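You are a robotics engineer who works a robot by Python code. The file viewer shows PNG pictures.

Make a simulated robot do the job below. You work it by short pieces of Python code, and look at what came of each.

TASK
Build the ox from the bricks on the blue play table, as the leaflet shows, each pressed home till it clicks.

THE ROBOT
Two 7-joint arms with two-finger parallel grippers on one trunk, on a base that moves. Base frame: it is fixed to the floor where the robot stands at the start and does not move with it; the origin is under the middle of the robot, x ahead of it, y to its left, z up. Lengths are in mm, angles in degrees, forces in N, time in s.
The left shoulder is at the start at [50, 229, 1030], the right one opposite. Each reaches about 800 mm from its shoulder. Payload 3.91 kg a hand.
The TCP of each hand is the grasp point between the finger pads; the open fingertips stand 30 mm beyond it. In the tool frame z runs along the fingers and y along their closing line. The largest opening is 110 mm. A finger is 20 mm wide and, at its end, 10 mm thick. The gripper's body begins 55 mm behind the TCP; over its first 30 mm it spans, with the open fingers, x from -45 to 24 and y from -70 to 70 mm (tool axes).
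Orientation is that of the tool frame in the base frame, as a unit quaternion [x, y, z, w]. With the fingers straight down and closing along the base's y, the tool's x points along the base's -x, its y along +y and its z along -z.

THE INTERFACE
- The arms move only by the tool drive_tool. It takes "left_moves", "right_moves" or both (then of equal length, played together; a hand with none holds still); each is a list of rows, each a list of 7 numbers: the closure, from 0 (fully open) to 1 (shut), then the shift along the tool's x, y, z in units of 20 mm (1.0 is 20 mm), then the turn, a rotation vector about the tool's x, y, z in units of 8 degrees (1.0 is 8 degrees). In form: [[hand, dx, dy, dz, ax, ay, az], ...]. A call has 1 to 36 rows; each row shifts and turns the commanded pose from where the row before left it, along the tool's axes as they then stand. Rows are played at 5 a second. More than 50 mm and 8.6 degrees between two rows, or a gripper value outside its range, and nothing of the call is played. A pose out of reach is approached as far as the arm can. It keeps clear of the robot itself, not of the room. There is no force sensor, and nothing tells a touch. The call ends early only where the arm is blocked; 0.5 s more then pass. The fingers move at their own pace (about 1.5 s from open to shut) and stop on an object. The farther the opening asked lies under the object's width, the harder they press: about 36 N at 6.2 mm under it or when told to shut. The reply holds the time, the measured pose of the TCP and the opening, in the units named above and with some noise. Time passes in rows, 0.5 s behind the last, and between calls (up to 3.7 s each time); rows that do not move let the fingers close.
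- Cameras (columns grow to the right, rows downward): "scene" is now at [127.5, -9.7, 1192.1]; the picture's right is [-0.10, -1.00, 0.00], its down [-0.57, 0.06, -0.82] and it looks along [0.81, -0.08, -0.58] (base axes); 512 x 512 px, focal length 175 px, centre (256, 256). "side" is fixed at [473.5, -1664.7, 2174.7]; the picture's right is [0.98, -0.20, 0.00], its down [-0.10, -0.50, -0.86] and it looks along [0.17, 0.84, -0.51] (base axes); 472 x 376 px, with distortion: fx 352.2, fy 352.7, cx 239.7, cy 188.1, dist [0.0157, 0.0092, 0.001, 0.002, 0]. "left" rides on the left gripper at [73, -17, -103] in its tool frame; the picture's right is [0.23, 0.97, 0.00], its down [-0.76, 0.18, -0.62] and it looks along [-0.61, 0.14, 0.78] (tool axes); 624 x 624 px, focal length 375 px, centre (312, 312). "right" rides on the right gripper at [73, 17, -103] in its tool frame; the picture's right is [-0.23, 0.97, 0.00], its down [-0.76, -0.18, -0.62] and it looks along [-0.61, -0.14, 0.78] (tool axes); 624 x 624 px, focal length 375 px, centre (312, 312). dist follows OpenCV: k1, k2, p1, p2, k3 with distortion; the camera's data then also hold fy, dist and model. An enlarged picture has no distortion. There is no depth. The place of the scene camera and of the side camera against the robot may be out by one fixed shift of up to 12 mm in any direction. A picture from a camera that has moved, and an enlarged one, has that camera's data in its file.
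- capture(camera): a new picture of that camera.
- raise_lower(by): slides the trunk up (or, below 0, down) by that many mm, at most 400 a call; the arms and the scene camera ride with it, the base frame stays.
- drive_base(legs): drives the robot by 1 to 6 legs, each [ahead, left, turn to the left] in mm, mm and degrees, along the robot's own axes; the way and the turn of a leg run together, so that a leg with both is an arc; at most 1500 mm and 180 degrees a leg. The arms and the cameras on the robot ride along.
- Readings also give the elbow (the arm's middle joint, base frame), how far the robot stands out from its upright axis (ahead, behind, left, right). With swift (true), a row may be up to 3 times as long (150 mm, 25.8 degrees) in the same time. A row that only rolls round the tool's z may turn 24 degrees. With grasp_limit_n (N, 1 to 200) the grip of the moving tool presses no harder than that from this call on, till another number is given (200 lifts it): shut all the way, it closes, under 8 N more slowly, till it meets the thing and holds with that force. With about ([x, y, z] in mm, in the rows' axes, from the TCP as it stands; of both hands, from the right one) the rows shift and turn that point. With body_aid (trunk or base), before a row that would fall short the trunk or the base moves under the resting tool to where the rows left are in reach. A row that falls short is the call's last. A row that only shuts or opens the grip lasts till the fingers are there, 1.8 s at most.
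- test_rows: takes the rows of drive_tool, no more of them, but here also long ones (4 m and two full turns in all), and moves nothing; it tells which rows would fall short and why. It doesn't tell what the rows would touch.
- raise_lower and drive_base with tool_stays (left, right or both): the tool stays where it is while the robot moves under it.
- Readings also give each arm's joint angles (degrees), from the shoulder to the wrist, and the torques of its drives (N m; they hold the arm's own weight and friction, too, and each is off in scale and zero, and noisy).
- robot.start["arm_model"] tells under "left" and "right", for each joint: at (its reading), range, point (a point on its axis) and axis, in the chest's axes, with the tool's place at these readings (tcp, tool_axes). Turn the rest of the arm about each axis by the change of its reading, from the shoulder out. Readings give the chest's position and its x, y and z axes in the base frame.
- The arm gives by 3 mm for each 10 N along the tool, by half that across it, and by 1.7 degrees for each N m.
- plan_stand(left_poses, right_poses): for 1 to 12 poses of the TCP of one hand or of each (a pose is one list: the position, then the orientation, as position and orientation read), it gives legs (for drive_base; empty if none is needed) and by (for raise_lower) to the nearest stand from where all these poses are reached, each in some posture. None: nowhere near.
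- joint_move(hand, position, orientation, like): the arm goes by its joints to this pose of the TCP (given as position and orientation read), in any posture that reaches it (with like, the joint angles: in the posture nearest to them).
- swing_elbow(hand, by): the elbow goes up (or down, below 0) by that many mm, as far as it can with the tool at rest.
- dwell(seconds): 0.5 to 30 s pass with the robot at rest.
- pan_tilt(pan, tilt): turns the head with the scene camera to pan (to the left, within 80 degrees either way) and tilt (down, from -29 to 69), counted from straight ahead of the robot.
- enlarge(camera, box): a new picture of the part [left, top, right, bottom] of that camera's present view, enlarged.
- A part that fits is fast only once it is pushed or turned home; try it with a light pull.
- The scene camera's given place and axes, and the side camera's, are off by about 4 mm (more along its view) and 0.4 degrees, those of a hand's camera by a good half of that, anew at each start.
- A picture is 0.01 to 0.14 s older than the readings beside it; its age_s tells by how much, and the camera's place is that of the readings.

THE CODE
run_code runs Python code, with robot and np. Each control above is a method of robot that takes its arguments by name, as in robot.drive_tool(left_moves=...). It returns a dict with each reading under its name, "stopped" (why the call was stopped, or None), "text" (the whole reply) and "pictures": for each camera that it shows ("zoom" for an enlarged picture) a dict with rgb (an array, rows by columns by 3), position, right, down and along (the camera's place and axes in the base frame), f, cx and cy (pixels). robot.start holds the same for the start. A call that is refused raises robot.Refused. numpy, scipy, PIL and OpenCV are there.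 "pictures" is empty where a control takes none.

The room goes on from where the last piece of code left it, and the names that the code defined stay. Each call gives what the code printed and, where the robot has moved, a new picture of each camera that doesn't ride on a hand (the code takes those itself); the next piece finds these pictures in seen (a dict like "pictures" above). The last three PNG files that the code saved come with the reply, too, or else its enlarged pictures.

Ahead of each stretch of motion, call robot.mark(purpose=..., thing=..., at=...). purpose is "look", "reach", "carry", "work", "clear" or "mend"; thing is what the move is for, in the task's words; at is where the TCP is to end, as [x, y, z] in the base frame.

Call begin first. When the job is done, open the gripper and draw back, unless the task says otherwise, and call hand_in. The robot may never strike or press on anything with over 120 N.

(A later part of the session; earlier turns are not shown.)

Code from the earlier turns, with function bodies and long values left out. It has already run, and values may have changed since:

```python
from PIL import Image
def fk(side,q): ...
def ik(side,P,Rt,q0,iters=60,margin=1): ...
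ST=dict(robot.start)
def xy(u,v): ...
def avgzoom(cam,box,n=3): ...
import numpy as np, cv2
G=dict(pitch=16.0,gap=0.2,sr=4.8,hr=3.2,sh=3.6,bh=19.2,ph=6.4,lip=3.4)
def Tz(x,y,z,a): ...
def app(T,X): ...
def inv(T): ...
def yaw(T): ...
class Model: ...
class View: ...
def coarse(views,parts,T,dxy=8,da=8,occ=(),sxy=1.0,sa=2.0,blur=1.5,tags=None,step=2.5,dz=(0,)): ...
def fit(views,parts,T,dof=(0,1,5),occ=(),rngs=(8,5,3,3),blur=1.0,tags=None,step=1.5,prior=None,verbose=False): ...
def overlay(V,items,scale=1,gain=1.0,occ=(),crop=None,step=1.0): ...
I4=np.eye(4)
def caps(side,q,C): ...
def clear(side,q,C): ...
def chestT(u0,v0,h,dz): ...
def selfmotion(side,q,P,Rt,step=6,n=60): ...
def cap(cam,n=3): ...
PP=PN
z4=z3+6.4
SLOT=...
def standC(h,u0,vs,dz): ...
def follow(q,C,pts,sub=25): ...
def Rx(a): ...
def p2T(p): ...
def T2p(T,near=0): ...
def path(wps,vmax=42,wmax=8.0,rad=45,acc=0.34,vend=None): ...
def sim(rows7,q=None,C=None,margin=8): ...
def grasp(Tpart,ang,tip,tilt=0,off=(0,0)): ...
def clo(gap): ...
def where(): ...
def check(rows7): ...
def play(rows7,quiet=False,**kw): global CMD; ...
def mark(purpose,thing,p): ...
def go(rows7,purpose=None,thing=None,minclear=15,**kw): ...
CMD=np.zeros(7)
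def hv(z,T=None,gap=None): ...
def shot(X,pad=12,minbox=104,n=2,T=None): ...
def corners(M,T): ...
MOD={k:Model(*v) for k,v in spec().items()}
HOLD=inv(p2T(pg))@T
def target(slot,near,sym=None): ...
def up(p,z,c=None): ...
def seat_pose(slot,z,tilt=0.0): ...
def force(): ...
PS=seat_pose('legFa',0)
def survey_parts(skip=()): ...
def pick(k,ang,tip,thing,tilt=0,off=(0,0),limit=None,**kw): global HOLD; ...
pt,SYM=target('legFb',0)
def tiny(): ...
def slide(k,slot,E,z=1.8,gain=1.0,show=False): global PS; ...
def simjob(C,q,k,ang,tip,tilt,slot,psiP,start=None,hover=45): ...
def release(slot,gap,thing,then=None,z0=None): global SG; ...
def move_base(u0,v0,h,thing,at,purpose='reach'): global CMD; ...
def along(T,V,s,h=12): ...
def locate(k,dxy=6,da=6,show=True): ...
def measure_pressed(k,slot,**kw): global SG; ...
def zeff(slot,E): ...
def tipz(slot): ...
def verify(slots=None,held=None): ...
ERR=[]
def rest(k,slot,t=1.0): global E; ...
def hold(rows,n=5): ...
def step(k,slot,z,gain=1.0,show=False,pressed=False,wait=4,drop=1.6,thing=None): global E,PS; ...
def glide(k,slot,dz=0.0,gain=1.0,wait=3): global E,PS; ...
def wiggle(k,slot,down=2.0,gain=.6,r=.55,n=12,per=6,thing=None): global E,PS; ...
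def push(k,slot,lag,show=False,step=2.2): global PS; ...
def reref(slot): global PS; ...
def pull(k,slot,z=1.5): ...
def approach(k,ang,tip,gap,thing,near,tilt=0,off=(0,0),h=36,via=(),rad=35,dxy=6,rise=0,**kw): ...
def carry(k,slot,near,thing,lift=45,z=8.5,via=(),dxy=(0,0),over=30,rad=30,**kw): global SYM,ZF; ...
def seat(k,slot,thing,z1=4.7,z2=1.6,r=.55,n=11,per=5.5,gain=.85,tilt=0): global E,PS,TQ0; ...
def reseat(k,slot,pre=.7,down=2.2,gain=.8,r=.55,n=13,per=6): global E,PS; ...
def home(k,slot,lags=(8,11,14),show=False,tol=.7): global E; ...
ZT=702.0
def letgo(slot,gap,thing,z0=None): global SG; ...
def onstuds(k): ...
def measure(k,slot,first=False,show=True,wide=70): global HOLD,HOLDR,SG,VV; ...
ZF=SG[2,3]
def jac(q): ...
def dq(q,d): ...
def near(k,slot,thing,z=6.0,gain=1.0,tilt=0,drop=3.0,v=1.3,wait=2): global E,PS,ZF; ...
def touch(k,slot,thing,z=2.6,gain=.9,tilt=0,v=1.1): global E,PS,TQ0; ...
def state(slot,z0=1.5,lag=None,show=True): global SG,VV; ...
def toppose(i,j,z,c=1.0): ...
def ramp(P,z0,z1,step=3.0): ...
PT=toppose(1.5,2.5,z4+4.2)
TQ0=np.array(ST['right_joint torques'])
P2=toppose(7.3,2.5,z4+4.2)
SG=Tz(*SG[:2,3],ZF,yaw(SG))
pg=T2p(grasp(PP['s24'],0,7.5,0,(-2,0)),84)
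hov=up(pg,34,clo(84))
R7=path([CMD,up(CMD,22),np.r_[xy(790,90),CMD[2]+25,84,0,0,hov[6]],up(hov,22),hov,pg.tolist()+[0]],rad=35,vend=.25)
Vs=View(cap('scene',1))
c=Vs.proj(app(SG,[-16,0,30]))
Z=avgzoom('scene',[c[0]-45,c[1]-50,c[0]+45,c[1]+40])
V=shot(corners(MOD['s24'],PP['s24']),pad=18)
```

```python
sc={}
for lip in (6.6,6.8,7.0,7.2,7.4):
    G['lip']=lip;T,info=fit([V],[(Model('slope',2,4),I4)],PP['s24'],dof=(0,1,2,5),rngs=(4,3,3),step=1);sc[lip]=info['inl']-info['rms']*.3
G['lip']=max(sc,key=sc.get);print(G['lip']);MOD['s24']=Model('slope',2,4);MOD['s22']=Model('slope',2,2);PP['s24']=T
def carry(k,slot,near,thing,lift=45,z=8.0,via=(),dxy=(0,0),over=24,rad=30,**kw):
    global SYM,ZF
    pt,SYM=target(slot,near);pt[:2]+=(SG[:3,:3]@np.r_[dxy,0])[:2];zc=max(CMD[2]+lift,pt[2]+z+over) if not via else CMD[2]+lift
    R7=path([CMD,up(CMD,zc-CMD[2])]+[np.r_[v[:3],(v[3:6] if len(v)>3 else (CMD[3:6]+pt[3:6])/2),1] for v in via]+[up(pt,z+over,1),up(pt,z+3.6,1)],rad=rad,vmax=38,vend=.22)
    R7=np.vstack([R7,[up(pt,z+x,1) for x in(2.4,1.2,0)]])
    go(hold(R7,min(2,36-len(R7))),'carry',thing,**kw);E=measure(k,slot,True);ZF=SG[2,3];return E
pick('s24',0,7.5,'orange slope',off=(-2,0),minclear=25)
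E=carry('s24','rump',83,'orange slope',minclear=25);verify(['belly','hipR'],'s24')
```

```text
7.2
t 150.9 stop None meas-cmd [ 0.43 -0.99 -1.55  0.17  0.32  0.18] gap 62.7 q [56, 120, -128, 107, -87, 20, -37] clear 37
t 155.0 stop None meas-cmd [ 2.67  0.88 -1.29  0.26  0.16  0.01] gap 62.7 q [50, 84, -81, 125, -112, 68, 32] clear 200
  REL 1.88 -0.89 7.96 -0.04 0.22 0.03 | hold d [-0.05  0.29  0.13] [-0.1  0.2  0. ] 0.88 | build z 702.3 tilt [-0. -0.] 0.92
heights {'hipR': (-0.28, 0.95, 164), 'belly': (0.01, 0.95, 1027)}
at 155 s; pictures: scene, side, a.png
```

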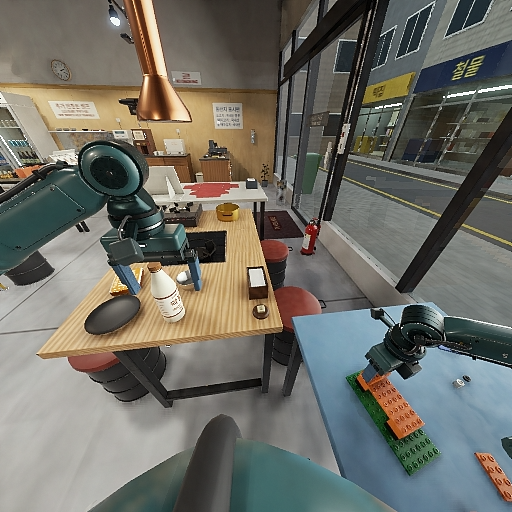

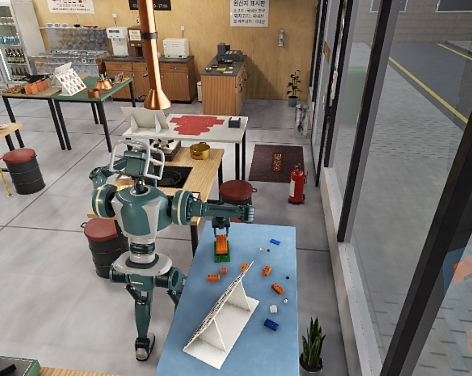

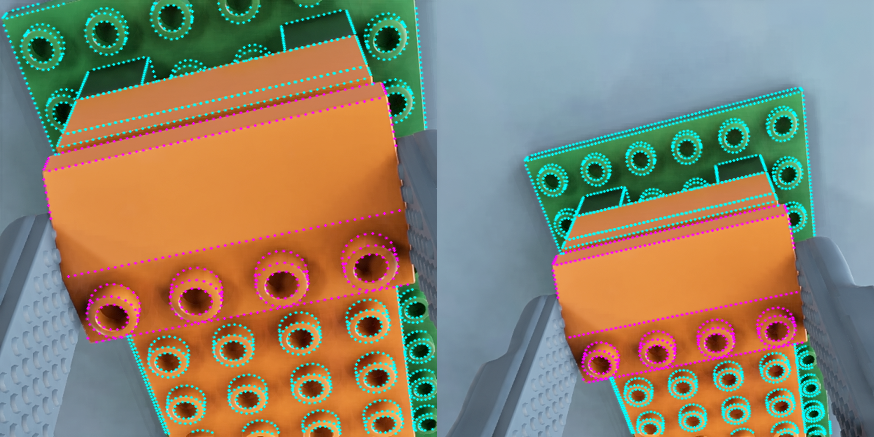

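```python
def seton(k,slot,thing,z=3.1,**kw):
    global E
    E=touch(k,slot,thing,z=z,**kw)
    for i in range(2):
        if onstuds(k): break
        E=reseat(k,slot,gain=.75)
    return E
def home(k,slot,lags=(8,11,14),show=False,tol=.7):
    global E
    assert np.hypot(*E[:2])<.65 and E[2]<4.9,'not on the studs'
    reref(slot);h0=HOLD[2,3]
    for L in lags:
        E=push(k,slot,L,show)
        if abs(E[2])<tol or (abs(zeff(slot,E))<.35 and E[2]<1.3) or h0-HOLD[2,3]>.7: break
        assert E[2]<3.95,'does not go on'
    return E
E=seton('s24','rump','orange slope');E=home('s24','rump',(9.5,12));tiny()
```

```text
REL -0.63 -0.03 4.34 -0.01 0.21 0.04 | hold d [-0.02  0.    0.01] [-0.   0.1  0. ] 0.9 | build z 701.1 tilt [-0.1  0. ] 0.91
  cmd [-1.   -1.58] arm error [-0.16 -0.78  1.25] on studs False
  shift [ 0.04  0.47  0.48 -0.03]
  REL 0.13 -0.07 3.47 -0.12 0.09 -0.13 | hold d [-0.    0.01 -0.  ] [-0.  0.  0.] 0.88 | build z 700.4 tilt [0.  0.1] 0.91
  give 6 N zeff 3.22
  REL 0.34 -0.11 0.18 -0.37 -0.45 0.06 | hold d [ 0.23  0.05 -0.14] [-0.2 -0.4  0.2] 0.88 | build z 692.9 tilt [0.1 0.3] 0.9
  F [-0.8 -6.1 21.8] by give 31 N  zeff -0.45 tips [7.63 7.73]
at 161 s; pictures: scene, side, a.png
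```

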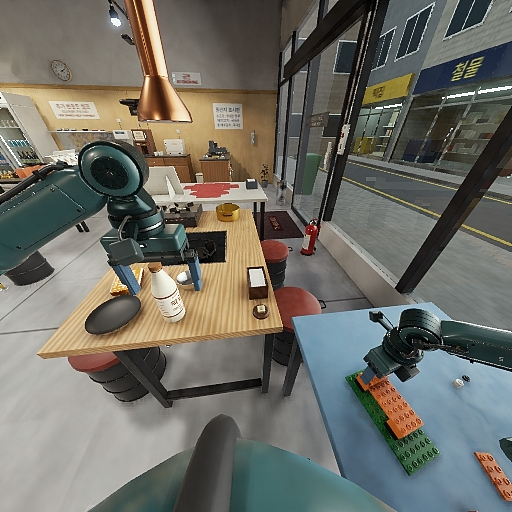

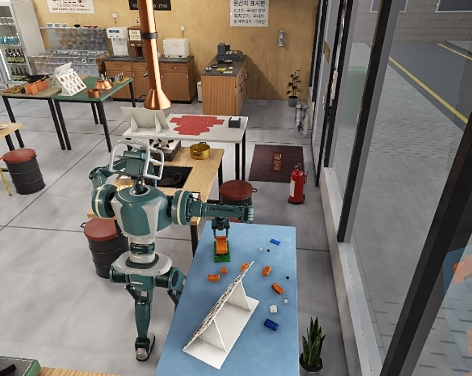

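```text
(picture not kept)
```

```python
def driveclear(q,u0,v0,h):
    (ua,va),ha=where();dz=ST['chest position'][2]-1029.7
    return min((round(c[0]),c[1]) for c in [clear('right',q,chestT(ua+(u0-ua)*t,va+(v0-va)*t,ha+(h-ha)*t,dz)) for t in np.linspace(0,1,9)])
pull('s24','rump');letgo('rump',78,'orange slope')
for dv,du,dz in((0,0,60),(0,0,110),(60,40,90),(100,60,110)):
    p=up(CMD,dz);p[:2]+=xy(du,dv);s=sim(path([CMD,up(CMD,35),p]));print(dv,du,dz,s['q'].round(),s['elbow'],s['err'],driveclear(s['q'],260,-293,80))
tiny()
```

```text
REL 0.36 -0.11 0.15 -0.46 -0.61 0.16 | hold d [ 0.04  0.02 -0.03] [-0.1 -0.1  0.1] 0.9 | build z 704.2 tilt [0.1 0.3] 0.9
  after pull, change [ 0.02 -0.   -0.03]
0 0 60 [  54.   88.  -76.  130. -105.   75.   31.] [ 807. -205. 1126.] 0.0 (109, 'up')
0 0 110 [ 60.  91. -71. 133. -97.  82.  30.] [ 804. -215. 1137.] 0.0 (120, 'up')
60 40 90 [ 60.  84. -71. 117. -98.  81.  20.] [ 811. -183. 1118.] 0.0 (102, 'up')
100 60 110 [ 64.  79. -69. 107. -96.  87.  14.] [ 814. -158. 1111.] 0.0 (96, 'up')
at 163 s; pictures: scene, side, a.png
```

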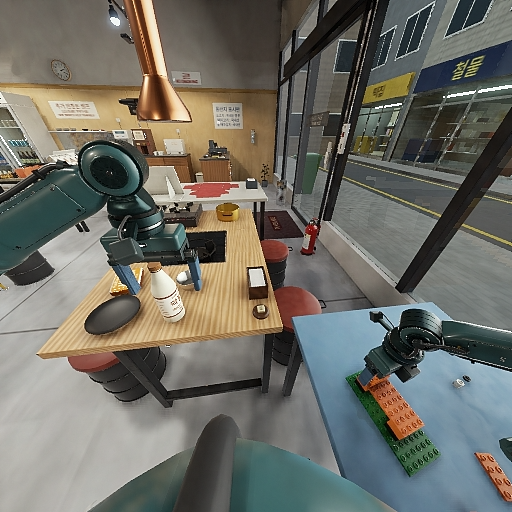

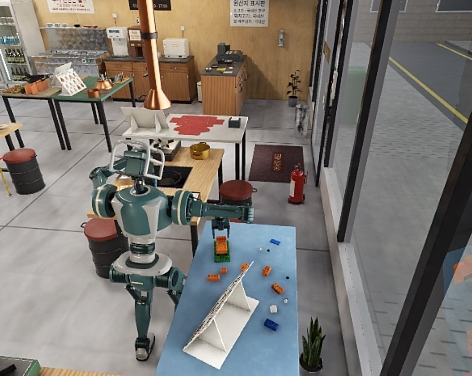

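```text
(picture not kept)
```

```python
go(path([CMD,up(CMD,110)],vmax=36),'clear','orange slope')
move_base(260,-293,80,'blue 2x4 brick',PP['blue'][:3,3]+[0,0,38])
pg=T2p(grasp(PP['blue'],90,8),45);hov=up(pg,34,clo(84));print(pg)
for vias in ([np.r_[xy(800,60),ZT+230],np.r_[xy(1010,-10),ZT+215],np.r_[xy(1020,-200),ZT+200]],[np.r_[xy(830,70),ZT+230],np.r_[xy(1030,-60),ZT+220]]):
    w=[CMD]+[np.r_[v,(CMD[3]+pg[3])/2 if i==0 else pg[3],0,0,hov[6]] for i,v in enumerate(vias)]+[up(hov,120),up(hov,60)]
    R7=path(w,rad=90);s=sim(R7);s2=sim(path([R7[-1],np.r_[pg,0]],vmax=20),s['q']);print(s['n'],s['q'].round(),s['clear'],s['err'],'|',s2['q'].round(),s2['clear'],s2['err'])
tiny()
```

```text
t 164.1 stop None meas-cmd [ 0.03 -2.21 -1.42  0.32  0.25 -0.07] gap 78.2 q [58, 91, -69, 133, -98, 81, 30] clear 198
None 166.4 (array([ 261.6, -297.1]), 80.2) pred-meas [-0.76  0.36  1.82 -0.18 -0.23 -0.11] chest z 1139.0
[ 855.04607998 -580.46034073  737.7          45.61513942   -0.           -0.        ]
19 [ 55. 110. -99.  74. -63.  55. -29.] (50, 'body') 0.0 | [  57.   97. -118.   63.  -48.   42.  -38.] (59, 'fore') 0.1
19 [ 56. 110. -99.  74. -64.  55. -29.] (48, 'body') 0.0 | [  58.   97. -118.   63.  -48.   42.  -38.] (59, 'fore') 0.1
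at 166 s; pictures: scene, side, a.png
```

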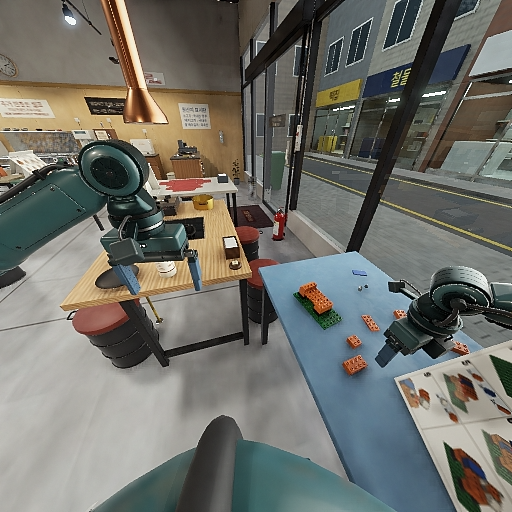

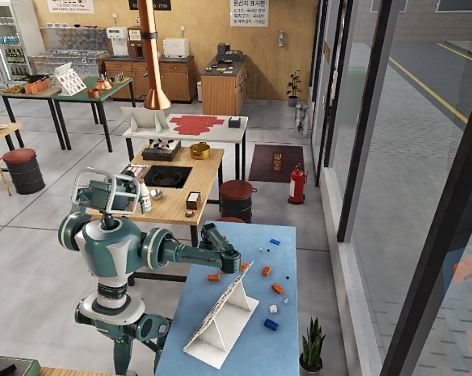

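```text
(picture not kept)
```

```python
_caps=caps
def caps(side,q,C):
    p,R,_,_=fk(side,q);p=app(C,p);R=C[:3,:3]@R
    return _caps(side,q,C)+[('finger',p+R@np.array([0,s*45,-55]),p+R@np.array([0,s*45,20]),20) for s in(1,-1)]
vias=[np.r_[xy(810,65),ZT+215],np.r_[xy(1015,-5),ZT+210],np.r_[xy(1025,-200),ZT+195]]
w=[CMD]+[np.r_[v,(CMD[3]+pg[3])/2 if i==0 else pg[3],0,0,hov[6]] for i,v in enumerate(vias)]+[up(hov,100),up(hov,12)]
R7=hold(path(w,rad=90,vend=.25),1);print(check(R7))
go(R7,'reach','blue 2x4 brick',minclear=35);T=locate('blue',8,6)
```

```text
({'q': [52, 104, -105, 69, -56, 48, -33], 'clear': (51, 'body'), 'endclear': (72, 'finger'), 'err': np.float64(0.1), 'q7': (-33, 28), 'elbow': array([ 628., -613., 1168.]), 'jump': 10, 'n': 22}, 'every row is in reach')
t 171.2 stop None meas-cmd [ 1.05  0.96 -0.1   0.18  0.15  0.06] gap 83.1 q [53, 103, -105, 69, -56, 48, -34] clear 71
blue shift [-1.5 -0.3] 0.2 z 701.01 inl 0.92
at 171 s; pictures: scene, side, a.png
```

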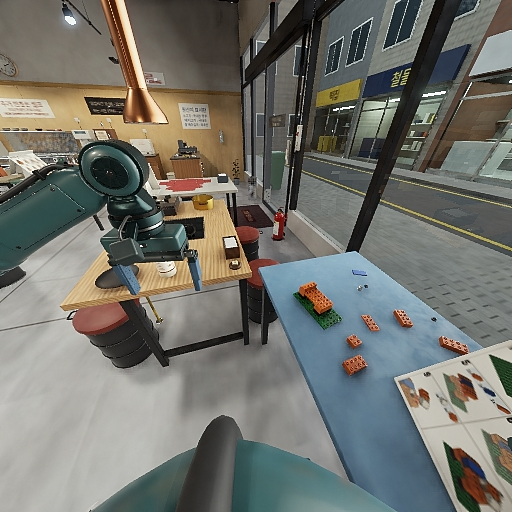

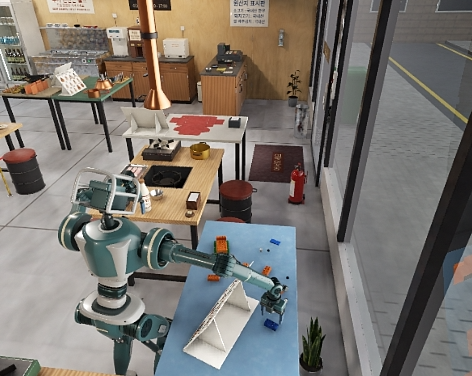

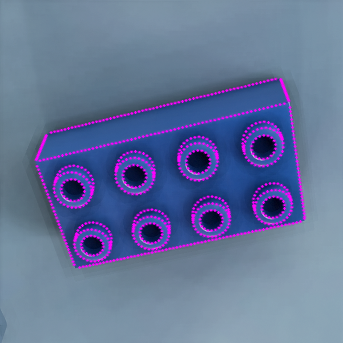

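```python
pick('blue',90,8,'blue 2x4 brick',minclear=30)
E=carry('blue','blue',83,'blue 2x4 brick',lift=130,via=[np.r_[xy(1025,-200),ZT+185,45,0,0],np.r_[xy(1000,20),ZT+185,50,0,0]],dxy=(6,0),over=36,rad=[60,70,110,30],minclear=35);verify(['rump','belly'],'blue')
```

```text
t 173.5 stop None meas-cmd [ 1.9  -0.44 -0.61 -0.01  0.26  0.02] gap 62.3 q [52, 96, -114, 63, -46, 42, -39] clear 60
t 179.8 stop None meas-cmd [ 0.85  0.42 -1.35 -0.14  0.    0.  ] gap 62.3 q [68, 27, -72, 43, -109, 81, -7] clear 191
  REL -0.83 -4.97 10.08 -0.32 -0.19 -0.05 | hold d [-0.21  0.35 -0.58] [-0.4 -0.1  0.2] 0.93 | build z 700.8 tilt [0.1 0.1] 0.86
heights {'belly': (-0.01, 0.81, 895), 'rump': (0.08, 0.79, 618)}
at 180 s; pictures: scene, side, a.png
```

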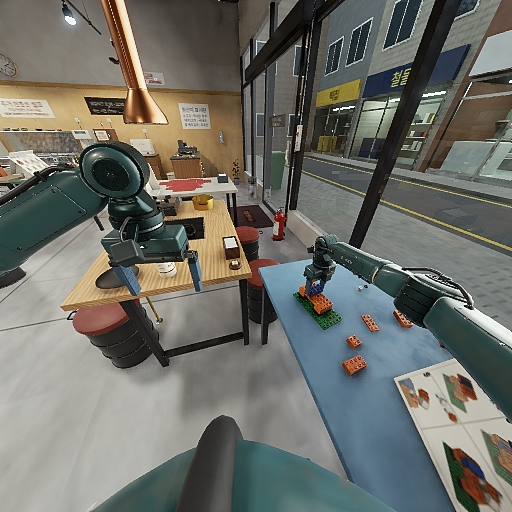

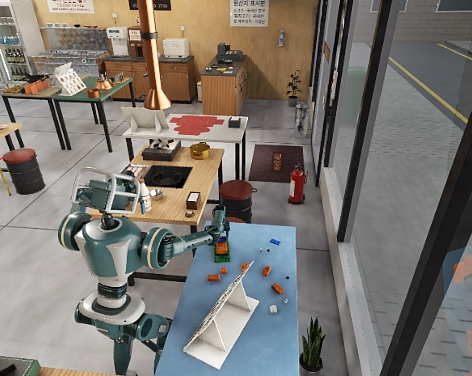

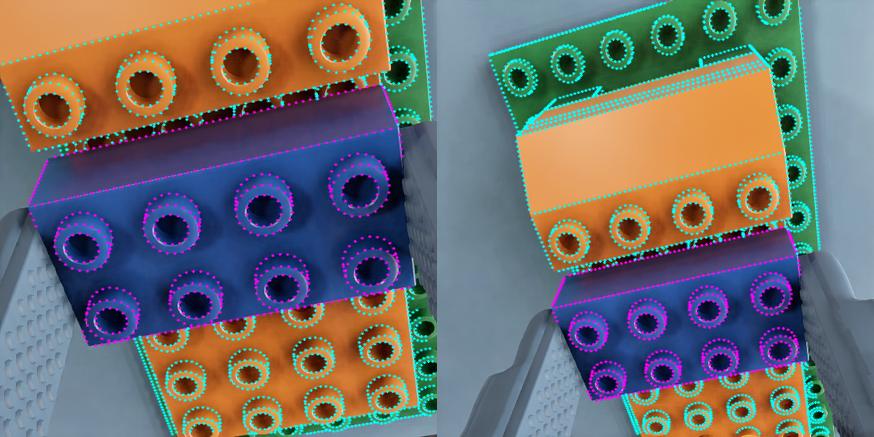

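```python
def touch(k,slot,thing,z=2.6,gain=.9,tilt=0,v=1.3):
    global E,PS,TQ0
    TQ0=np.array(ST['right_joint torques']);S0=SG.copy();P=seat_pose(slot,0,tilt);P[[0,1,3]]=CMD[[0,1,3]]+gain*(P-CMD)[[0,1,3]];h=CMD[2]-P[2];d=P-CMD
    m=int(np.hypot(*d[:2])/1.6)+1;h0=h-min(.6*m,max(0,h-6.5));a=up(P,h0);rows=[CMD+(a-CMD)*(i/m) for i in range(1,m)]
    n=max(2,int(np.ceil((h0-z)/v)));rows+=[up(P,x) for x in np.linspace(h0,z,n+1)]
    go(hold(np.array(rows),1),'work',thing,quiet=True);PS=P;E=measure_pressed(k,slot,show=False);c=SLOT[slot][1][:3,3]
    e=app(S0,c)-app(SG,c);ERR.append((slot,d[:2],e));print('  cmd',d[:2].round(2),'arm error',e.round(2),'on studs',onstuds(k));return E
E=seton('blue','blue','blue 2x4 brick',gain=.95);E=home('blue','blue',(9.5,12));tiny()
```

```text
REL 0.03 0.12 3.69 0.10 -0.18 0.00 | hold d [ 0.16 -0.04  0.03] [ 0.4  0.  -0. ] 0.84 | build z 700.2 tilt [0.1 0.2] 0.86
  cmd [1.31 4.58] arm error [0.13 0.21 0.62] on studs True
  REL 0.02 0.22 2.70 -0.02 -0.10 -0.02 | hold d [ 0.05 -0.01 -0.03] [ 0.1  0.1 -0. ] 0.83 | build z 688.5 tilt [ 0.1 -0.1] 0.86
  F [-2.7 -9.1 19.7] by give 41 N  zeff 2.31 tips [10.13 10.11]
  REL 0.03 0.24 0.18 0.07 -0.21 -0.02 | hold d [ 0.02  0.01 -0.05] [-0.  0.  0.] 0.83 | build z 688.6 tilt [0.2 0. ] 0.85
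  F [-2.9 -9.9 20. ] by give 41 N  zeff -0.24 tips [7.54 7.56]
at 184 s; pictures: scene, side, a.png
```

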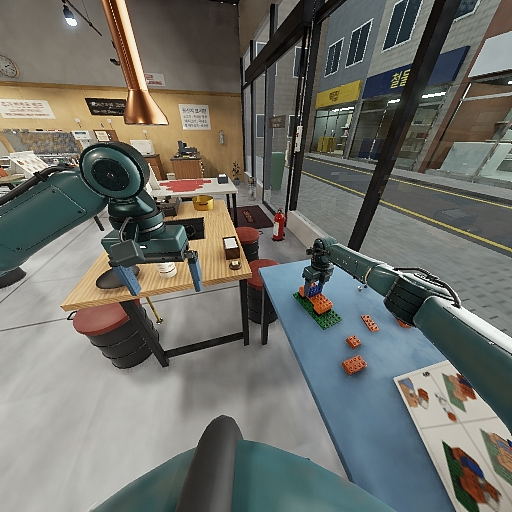

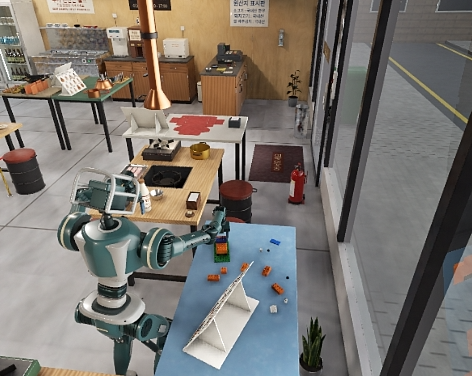

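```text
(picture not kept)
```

```python
pull('blue','blue');letgo('blue',78,'blue 2x4 brick')
T=approach('o_c',90,8,84,'orange 2x4 brick',77,rise=36,via=[np.r_[xy(660,90),CMD[2]+36]],h=34)
```

```text
REL 0.04 0.25 0.15 0.10 -0.13 -0.01 | hold d [ 0.02 -0.   -0.03] [-0.  0.  0.] 0.82 | build z 702.4 tilt [0.1 0.1] 0.85
  after pull, change [ 0.    0.01 -0.02]
t 188.7 stop None meas-cmd [ 1.21  0.05  2.1   0.05 -0.   -0.  ] gap 83.5 q [46, 72, -74, 114, -113, 72, 28] clear 57
o_c shift [-1. -3.] 0.1 z 698.75 inl 0.94
at 189 s; pictures: scene, side, a.png
```

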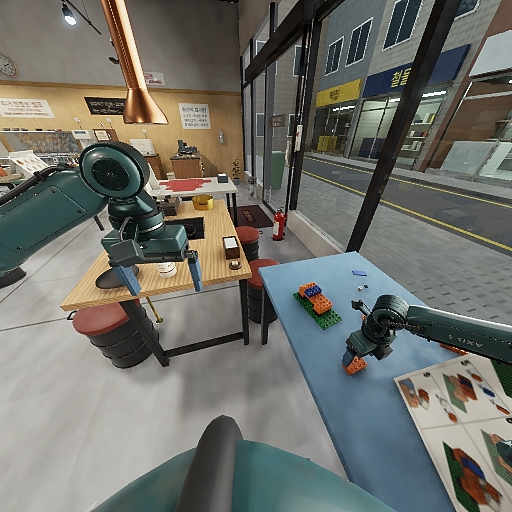

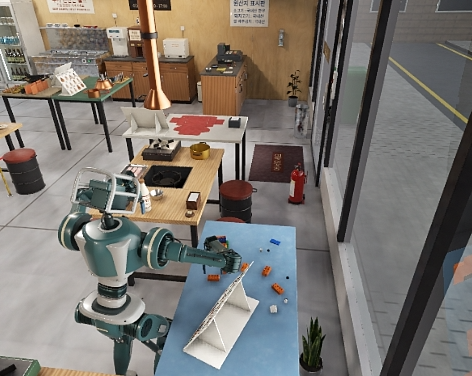

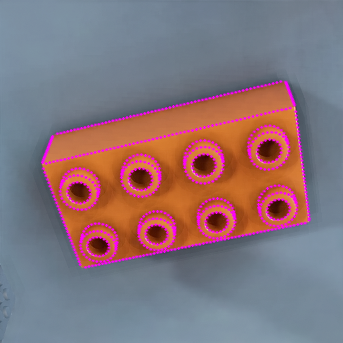

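```python
pick('o_c',90,8,'orange 2x4 brick',minclear=25)
E=carry('o_c','mid',83,'orange 2x4 brick',dxy=(4.5,0),over=24,minclear=25);verify(['blue'],'o_c')
assert np.hypot(*E[:2])<8 and E[2]>5.5
E=seton('o_c','mid','orange 2x4 brick',gain=.95);E=home('o_c','mid',(11.5,13.5))
```

```text
t 191.0 stop None meas-cmd [ 0.7   1.7   0.15  0.16 -0.02  0.16] gap 62.4 q [45, 70, -79, 110, -116, 66, 29] clear 49
t 194.5 stop None meas-cmd [-1.89  1.3   1.19 -0.19  0.32  0.02] gap 62.4 q [66, 36, -74, 57, -107, 81, -1] clear 150
  REL 1.14 -5.14 9.03 0.19 -0.02 0.02 | hold d [-0.46  0.3  -1.03] [-0.1 -0.1  0.1] 0.93 | build z 700.8 tilt [-0.   0.3] 0.92
heights {'blue': (-0.05, 0.96, 765)}
  REL 1.26 0.14 4.33 0.30 -0.13 0.08 | hold d [ 0.14  0.05 -0.14] [ 0.1 -0.1  0. ] 0.84 | build z 699.7 tilt [0.  0.4] 0.93
  cmd [-0.52  4.93] arm error [1.17 0.15 1.09] on studs False
  shift [-0.95  0.    0.39 -0.06]
  REL 0.07 0.08 3.58 0.32 -0.18 0.11 | hold d [ 0.03  0.01 -0.03] [ 0. -0.  0.] 0.82 | build z 698.7 tilt [0.  0.3] 0.93
  give 7 N zeff 3.41
  REL 0.06 0.13 0.57 0.63 -0.19 0.09 | hold d [ 0.03 -0.01  0.01] [ 0.  0. -0.] 0.81 | build z 688.7 tilt [0.1 0.6] 0.92
  F [-3.  -6.8 19.3] by give 40 N  zeff 0.32 tips [7.28 7.49]
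at 201 s; pictures: scene, side, a.png
```

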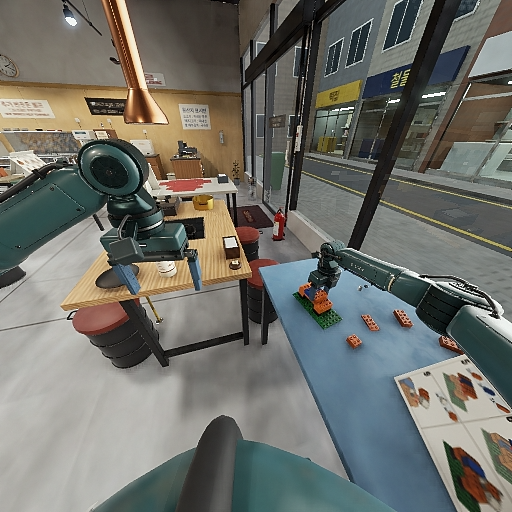

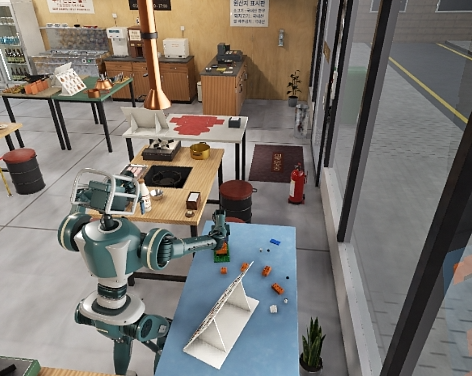

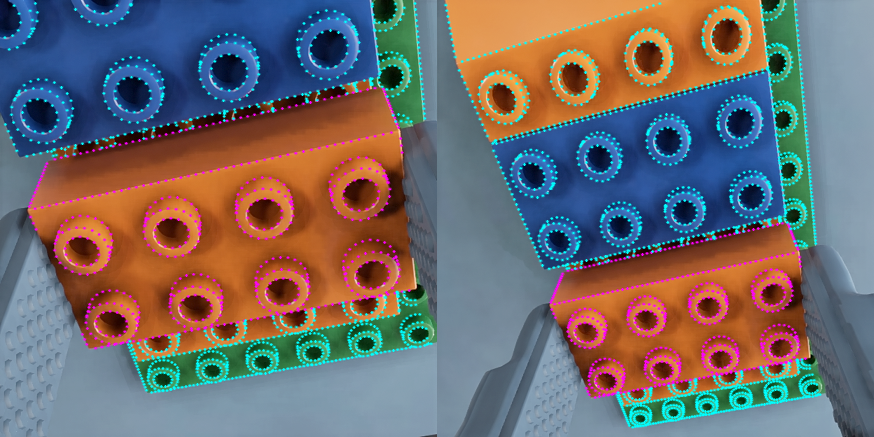

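```python
pull('o_c','mid');letgo('mid',78,'orange 2x4 brick')
VV=(None,None,hv(cap('right',2)));verify(['mid','blue'])
pg=T2p(grasp(PP['o_d'],90,8),25);hov=up(pg,36,clo(84));print(pg.round())
for zz_ in (200,260,320):
    w=[CMD,up(CMD,60),np.r_[xy(900,110),ZT+zz_,50,0,0,hov[6]],up(hov,zz_-110),hov]
    R7=path(w,rad=80,vend=.25);s=sim(R7);s2=sim(path([R7[-1],np.r_[pg,0]],vmax=20),s['q']);print(s['n'],s['q'].round(),s['clear'],s['err'],'|',s2['q'].round(),s2['clear'],s2['err'])
pg2=T2p(grasp(PP['o_b'],90,8),140);w=[CMD,up(CMD,40),up(pg2,80,0),up(pg2,0,0)];s=sim(path(w));print('o_b',pg2.round(),s['q'].round(),s['clear'],s['err'])
tiny()
```

```text
REL 0.06 0.14 0.14 0.45 -0.19 0.08 | hold d [-0.   -0.   -0.01] [ 0.  0. -0.] 0.82 | build z 702.7 tilt [0.1 0.4] 0.92
  after pull, change [-0.01  0.   -0.43]
heights {'blue': (-0.72, 0.39, 758), 'mid': (-1.45, 0.56, 757)}
[ 952. -365.  738.   25.   -0.   -0.]
17 [ 53.  65. -67.  29. -87.  72.  -3.] (4, 'fore') 0.1 | [ 54.  56. -66.  12. -87.  69. -12.] (-23, 'fore') 0.7
18 [ 54.  66. -69.  29. -86.  72.  -3.] (4, 'fore') 0.1 | [ 54.  56. -68.  12. -85.  69. -12.] (-23, 'fore') 0.6
21 [ 54.  66. -71.  29. -85.  71.  -3.] (5, 'fore') 0.1 | [ 54.  56. -70.  12. -83.  69. -12.] (-23, 'fore') 0.6
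o_b [ 927. -222.  738.  141.   -0.   -0.] [  60.   47.  -69.   20.  -95.   69. -110.] (58, 'fore') 7.4
at 203 s; pictures: scene, side, a.png
```

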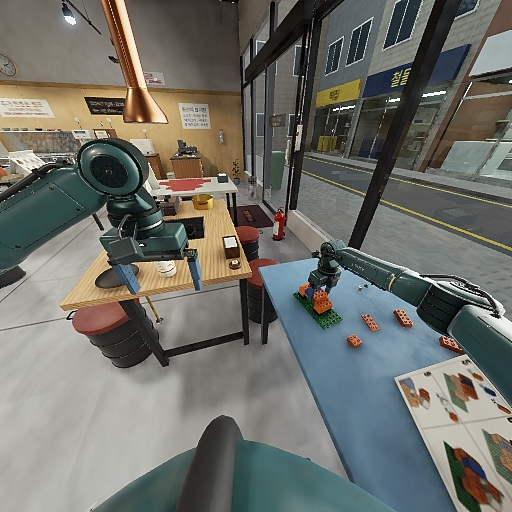

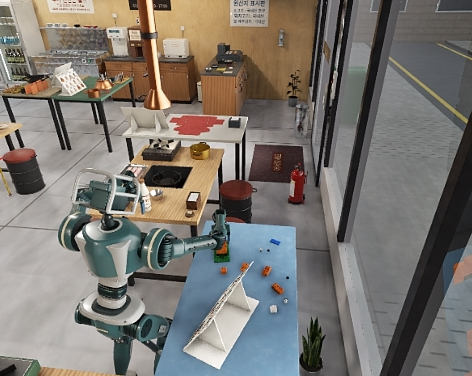

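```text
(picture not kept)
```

```python
qn=np.array(ST['right_joint angles'])
def swung(q,C,by):
    p,R,pts,_=fk('right',q);S=selfmotion('right',np.array(q,float),p,None,step=3,n=40);z=[fk('right',s)[2][3][2] for s in S];i=int(np.argmin([np.abs(s[:6]-q[:6]).sum() for s in S]))
    sg=1 if (z[min(i+1,len(z)-1)]-z[max(i-1,0)])*by>0 else -1;j=i
    while 0<=j+sg<len(S) and abs(z[j]-z[i])<abs(by) and (z[j+sg]-z[j])*by>0: j+=sg
    s=S[j].copy();return ik('right',p,R,np.r_[s[:6],q[6]],iters=200)[0]
for h,u0 in((89,290),(80,261)):
  for vs in(-100,-50,0,40):
    C=standC(h,u0,vs,110);st=np.r_[app(SG,[32,0,125]),83,0,0,0]
    q0=follow(qn,C,[st[:3]])[-1][0];T=inv(C)@p2T(st);q0=ik('right',T[:3,3],T[:3,:3],q0,iters=200,margin=8)[0];out=''
    for by in(-80,0,50,100):
        q=swung(q0,C,by) if by else q0
        R7=path([st,np.r_[xy(900,110),ZT+190,50,0,0,0],up(hov,70),hov,np.r_[pg,0]],rad=80);s=sim(R7,q,C);out+=f" | {by}: {s['clear'][0]:3d} e{s['err']:.0f} {s['q'][:4].round().astype(int)}"
    print(h,vs,q0[:4].round().astype(int),out)
tiny()
```

```text
89 -100 [ 51  81 -73 118]  | -80: -40 e0 [-37  51  50  62] | 0:  40 e0 [  61   98 -124   62] | 50: -26 e0 [ 132  123 -137   62] | 100: -26 e0 [ 132  123 -137   62]
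89 -50 [ 47  90 -74 127]  | -80: -37 e0 [-42  47  57  63] | 0:  43 e0 [  72  104 -135   63] | 50: -32 e0 [ 128  128 -129   63] | 100: -32 e0 [ 128  128 -129   63]
89 0 [ 43  98 -77 135]  | -80: -23 e0 [ 125  133 -124   62] | 0:  49 e0 [  59  103 -137   62] | 50:  61 e0 [  56  103 -136   62] | 100:  63 e0 [  52  102 -134   62]
89 40 [  78  103 -112  134]  | -80: -10 e16 [ 124  136 -120   60] | 0:   8 e16 [ 106  128 -132   60] | 50:  23 e16 [  98  123 -138   60] | 100:  72 e16 [  45   99 -139   60]
80 -100 [ 54  75 -73 115]  | -80:  23 e0 [  9  88 -64  52] | 0:  25 e0 [  46   88 -102   52] | 50:  28 e0 [  79   88 -138   52] | 100:  28 e0 [  79   88 -138   52]
80 -50 [ 50  84 -74 124]  | -80: -25 e0 [-31  58  40  53] | 0:  37 e0 [  53   92 -117   53] | 50: -22 e0 [ 157  127 -134   53] | 100: -22 e0 [ 157  127 -134   53]
80 0 [ 46  93 -75 132]  | -80: -10 e0 [ 134  120 -139   52] | 0:  48 e0 [  64   94 -134   52] | 50:  53 e0 [  27   93 -103   52] | 100:  53 e0 [  25   93 -101   52]
80 40 [ 50 100 -85 136]  | -80:   3 e0 [ 133  123 -133   50] | 0:  60 e0 [  48   94 -131   50] | 50:  62 e0 [  42   93 -126   50] | 100:  63 e0 [  35   93 -120   50]
at 203 s; pictures: a.png
```

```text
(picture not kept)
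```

```python
go(path([CMD,up(CMD,45)],vmax=30),'clear','orange 2x4 brick',quiet=True);print(driveclear(ST['right_joint angles'],290,-46,89))
move_base(290,-46,89,'orange 2x4 brick',PP['o_b'][:3,3]+[0,0,38])
T=approach('o_b',90,8,84,'orange 2x4 brick',140,h=34,minclear=35,rad=60)
```

```text
(154, 'up')
None 205.9 (array([287.7, -45.8]), 89.4) pred-meas [-0.31 -0.24  2.96  0.03 -0.   -0.16] chest z 1138.9
t 209.7 stop None meas-cmd [-0.46 -3.25 -1.4  -0.18  0.29  0.22] gap 83.2 q [50, 109, -105, 85, -65, 40, -107] clear 123
o_b shift [-0.7  1.6] -0.2 z 701.5 inl 0.96
at 210 s; pictures: scene, side, a.png
```

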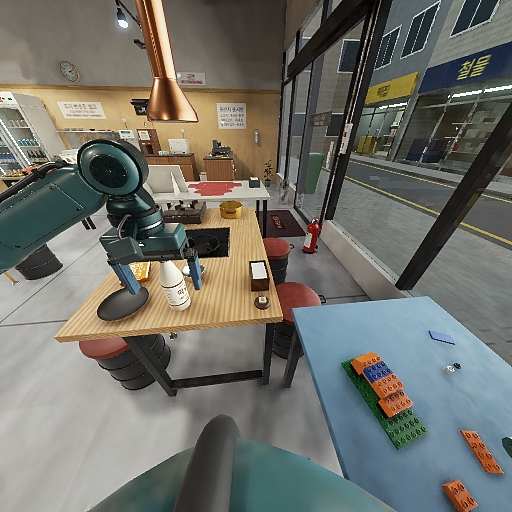

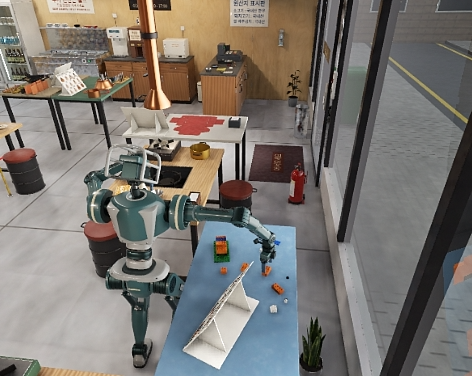

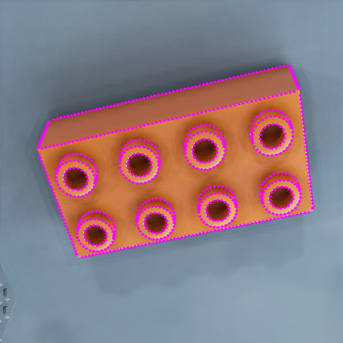

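```python
pick('o_b',90,8,'orange 2x4 brick',minclear=25)
E=carry('o_b','chest',83,'orange 2x4 brick',dxy=(6,0),over=30,rad=[40,22],minclear=25);verify(['mid','blue'],'o_b')
assert np.hypot(*E[:2])<10 and E[2]>5.5
E=seton('o_b','chest','orange 2x4 brick',gain=.95);E=home('o_b','chest',(11.5,13.5))
```

```text
t 212.0 stop None meas-cmd [ 0.23 -2.49 -0.3  -0.02  0.29  0.22] gap 62.5 q [50, 104, -110, 82, -62, 36, -108] clear 118
t 215.7 stop None meas-cmd [-0.31 -0.6  -0.98 -0.18 -0.01  0.16] gap 62.5 q [37, 97, -76, 132, -115, 58, 31] clear 177
  REL -0.35 -9.32 6.54 -0.15 0.12 -0.12 | hold d [-1.45  0.24  0.59] [-0.2 -0.   0.1] 0.88 | build z 701.6 tilt [-0.2  0. ] 0.92
heights {'blue': (-0.09, 0.91, 523), 'mid': (0.03, 0.9, 764)}
  REL -0.07 0.13 3.44 -0.02 0.03 -0.14 | hold d [ 0.16  0.05 -0.15] [ 0.1 -0.1  0. ] 0.85 | build z 701.4 tilt [-0.1  0.1] 0.92
  cmd [1.34 8.76] arm error [-0.06  0.45  0.19] on studs True
  REL 0.05 0.06 -0.15 -0.25 -0.28 0.14 | hold d [-0.03  0.07 -0.23] [-0.3 -0.1  0. ] 0.84 | build z 690.4 tilt [0.1 0.2] 0.93
  F [-3.2 -9.7 34.9] by give 37 N  zeff -0.27 tips [8.04 8.1 ]
at 220 s; pictures: scene, side, a.png
```

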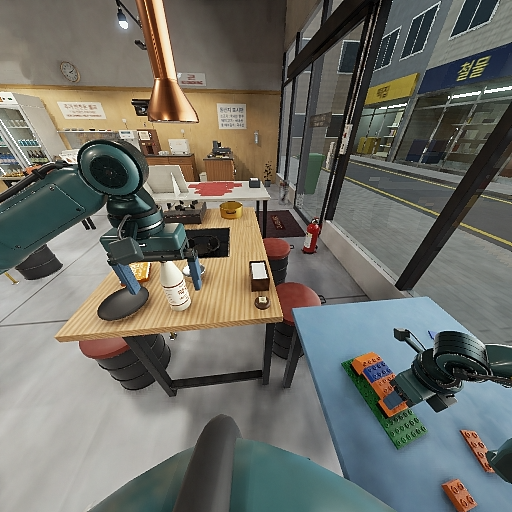

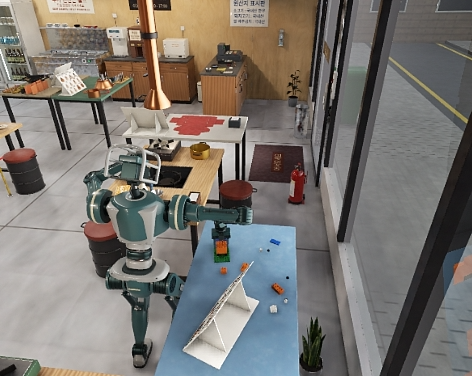

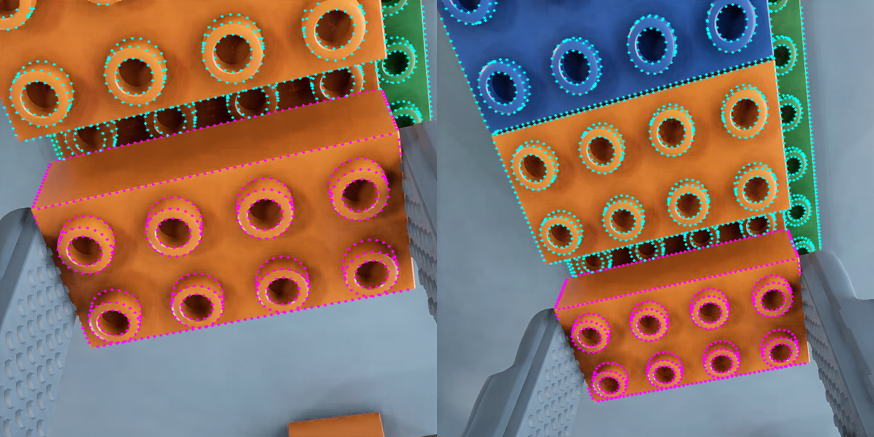

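```python
pull('o_b','chest');letgo('chest',78,'orange 2x4 brick')
pg=T2p(grasp(PP['o_d'],180,9.5,0,(-8,0)),115);hi=up(pg,115,clo(54));print(pg.round())
R7=path([CMD,up(CMD,40),np.r_[xy(900,110),ZT+175,100,0,0,hi[6]],hi],rad=[35,90]);s=sim(R7);s2=sim(path([hi,np.r_[pg,0]],vmax=25),s['q']);print(s['n'],s['q'].round(),s['clear'],s['err'],s['q7'],'|',s2['q'].round(),s2['clear'],s2['err'])
go(R7,'reach','orange 2x4 brick (neck)',minclear=40)
s2=sim(path([hi,np.r_[pg,0]],vmax=25));print(ST['right_elbow'],s2['q'].round(),s2['clear'],s2['err']);T=locate('o_d',8,5)
```

```text
REL 0.07 0.04 -0.16 -0.31 -0.32 0.18 | hold d [-0.02  0.02 -0.01] [-0.1 -0.   0. ] 0.84 | build z 703.3 tilt [0.1 0.2] 0.92
  after pull, change [ 0.02 -0.02 -0.01]
[ 948. -357.  739.  115.   -0.   -0.]
13 [  62.  124. -109.   76.  -60.   55. -104.] (63, 'body') 0.0 (-104, 31) | [  80.  112. -139.   64.  -52.   43. -110.] (42, 'fore') 0.1
t 224.6 stop None meas-cmd [ 0.45 -0.1  -2.   -0.18  0.25  0.03] gap 53.7 q [63, 124, -109, 76, -60, 56, -104] clear 64
[696.3, -385.2, 1202.7] [  82.  112. -139.   64.  -53.   43. -110.] (41, 'fore') 0.1
o_d shift [-0.8 -0.7] 0.3 z 703.13 inl 0.9
at 225 s; pictures: scene, side, a.png
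```

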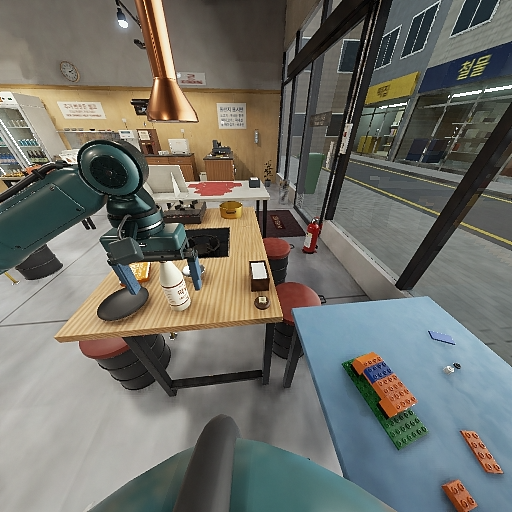

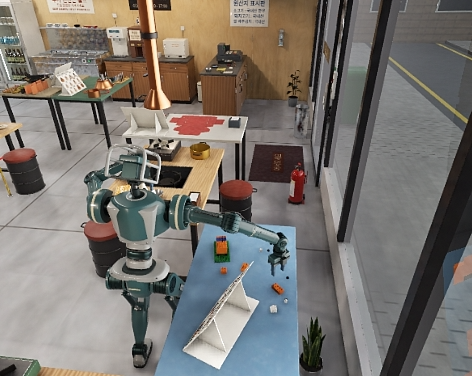

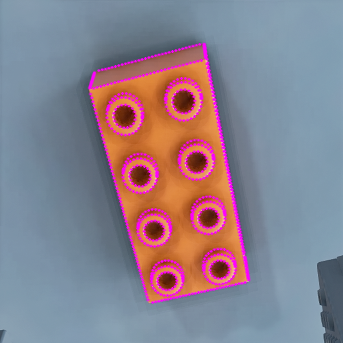

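```python
pg=T2p(grasp(PP['o_d'],180,9.5,0,(-8,0)),115)
go(hold(path([CMD,up(pg,32,CMD[6])],vmax=28,vend=.25),1),minclear=30)
s2=sim(path([CMD,np.r_[pg,0]],vmax=15));print(ST['right_elbow'],s2['q'].round(),s2['clear'],s2['err']);T=locate('o_d',3,3,show=False);survey_parts(skip=('o_d',));tiny()
```

```text
t 226.1 stop None meas-cmd [-0.55 -0.02 -4.33 -0.06  0.35  0.09] gap 53.7 q [74, 116, -128, 69, -57, 47, -108] clear 55
[722.4, -371.6, 1157.6] [  80.  113. -137.   65.  -54.   44. -110.] (42, 'fore') 0.1
o_d shift [ 0.8 -0.2] 0.0 z 704.76 inl 0.96
eye_b shift [ 1.7 -0.4] 0.0 z 702.2 inl 0.42
at 226 s; pictures: scene, side, a.png
```

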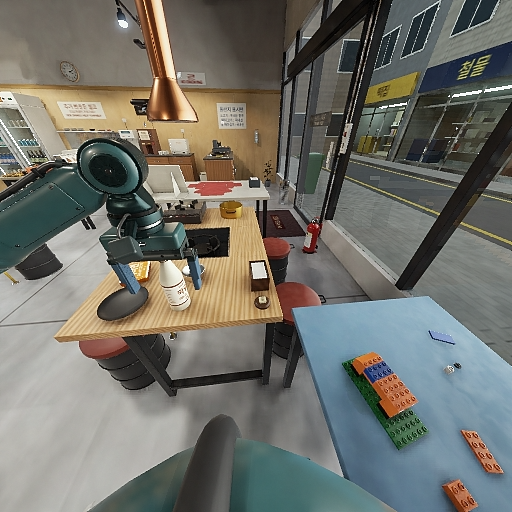

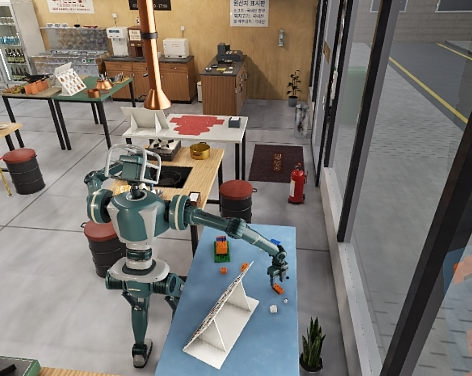

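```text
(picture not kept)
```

```python
Ve=shot(corners(MOD['eye'],PP['eye_b']),n=4);im=overlay(Ve,[],gain=2.2);c=Ve.proj(app(PP['eye_b'],[0,0,5])).astype(int);print(Ve.T[:3,3]-PP['eye_b'][:3,3])
Image.fromarray(cv2.resize(im[max(c[1]-130,0):c[1]+130,max(c[0]-130,0):c[0]+130],None,fx=2,fy=2,interpolation=cv2.INTER_CUBIC)).save('b.png')
pick('o_d',180,8.5,'orange 2x4 brick (neck)',off=(-8,0),minclear=25)
E=carry('o_d','neck',83,'orange 2x4 brick (neck)',lift=70,via=[np.r_[xy(900,100),ZT+165,100,0,0]],over=24,rad=[40,80,25],minclear=25);verify(['mid','chest'],'o_d');print(tipz('neck')-E[2])
```

```text
[-100.79661292    7.345749    175.71730119]
t 228.0 stop None meas-cmd [-1.1   0.15 -2.16 -0.03  0.35  0.09] gap 30.3 q [81, 113, -138, 64, -53, 44, -110] clear 42
t 232.5 stop None meas-cmd [ 1.04 -0.94  0.27  0.06  0.31  0.34] gap 30.3 q [38, 97, -72, 133, -110, 62, 29] clear 178
  REL -0.08 0.38 6.81 0.07 0.27 0.08 | hold d [0.09 0.44 2.15] [0.3 0.  0. ] 0.85 | build z 700.5 tilt [-0.2  0.3] 0.92
heights {'mid': (0.06, 0.89, 555), 'chest': (-0.58, 0.87, 86)}
[10.64656863 10.73656863]
at 233 s; pictures: scene, side, b.png, a.png
```

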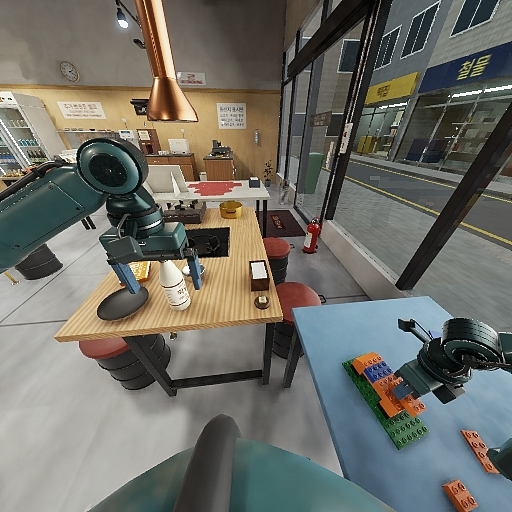

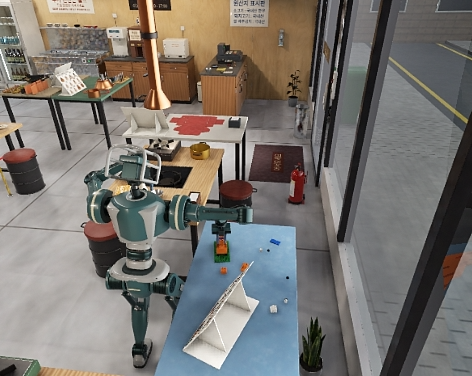

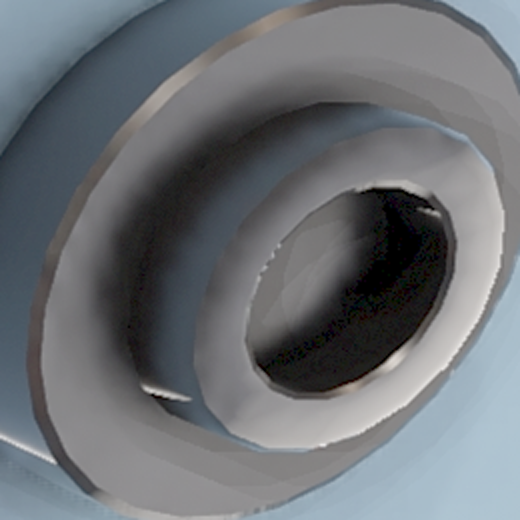

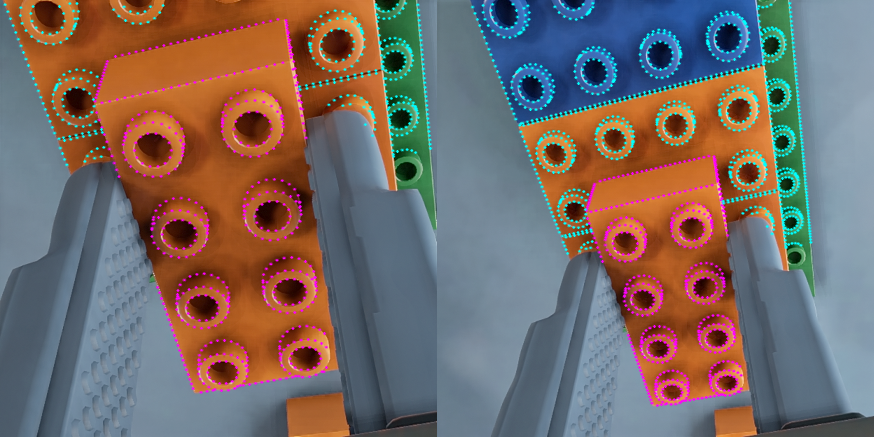

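```python
E=seton('o_d','neck','orange 2x4 brick (neck)',gain=.6);E=home('o_d','neck',(9.5,12))
c=Ve.proj(app(PP['eye_b'],[0,0,5])).astype(int);M=MOD['eye']
for foot,fr in((0.01,7.7),(1.5,6.4),(3.2,6.4)):
    G['foot']=foot;G['footr']=fr;M=Model('rplate',1,1);T=coarse([Ve],[(M,I4)],PP['eye_b'],dxy=3,da=0,sxy=.5,blur=3,dz=(-2,0,2),step=1);T,info=fit([Ve],[(M,I4)],T,dof=(0,1,2),rngs=(12,8,5,4),step=.5,blur=1.5);print(foot,T[:3,3].round(1),info['inl'])
    if foot<1: Image.fromarray(overlay(Ve,[([(M,I4)],T)],gain=2.0,scale=.8,step=.7)).save('a.png')
```

```text
REL -0.30 0.07 3.53 0.14 0.22 0.12 | hold d [-0.15 -0.01  0.18] [ 0.  -0.1  0. ] 0.89 | build z 699.9 tilt [-0.1  0.3] 0.92
  cmd [-0.21 -0.04] arm error [-0.03  0.42  0.61] on studs True
  REL -0.32 0.08 0.07 0.27 0.20 0.12 | hold d [-0.   -0.    0.02] [ 0. -0. -0.] 0.88 | build z 690.9 tilt [0.  0.3] 0.93
  F [ 0.  -5.6 23.2] by give 32 N  zeff -0.47 tips [10.91 11.02]
0.01 [1033.8 -291.5  701.4] 0.56
1.5 [1031.6 -291.4  704.8] 0.72
3.2 [1034.  -291.5  701.1] 0.44
at 235 s; pictures: scene, side, a.png
```

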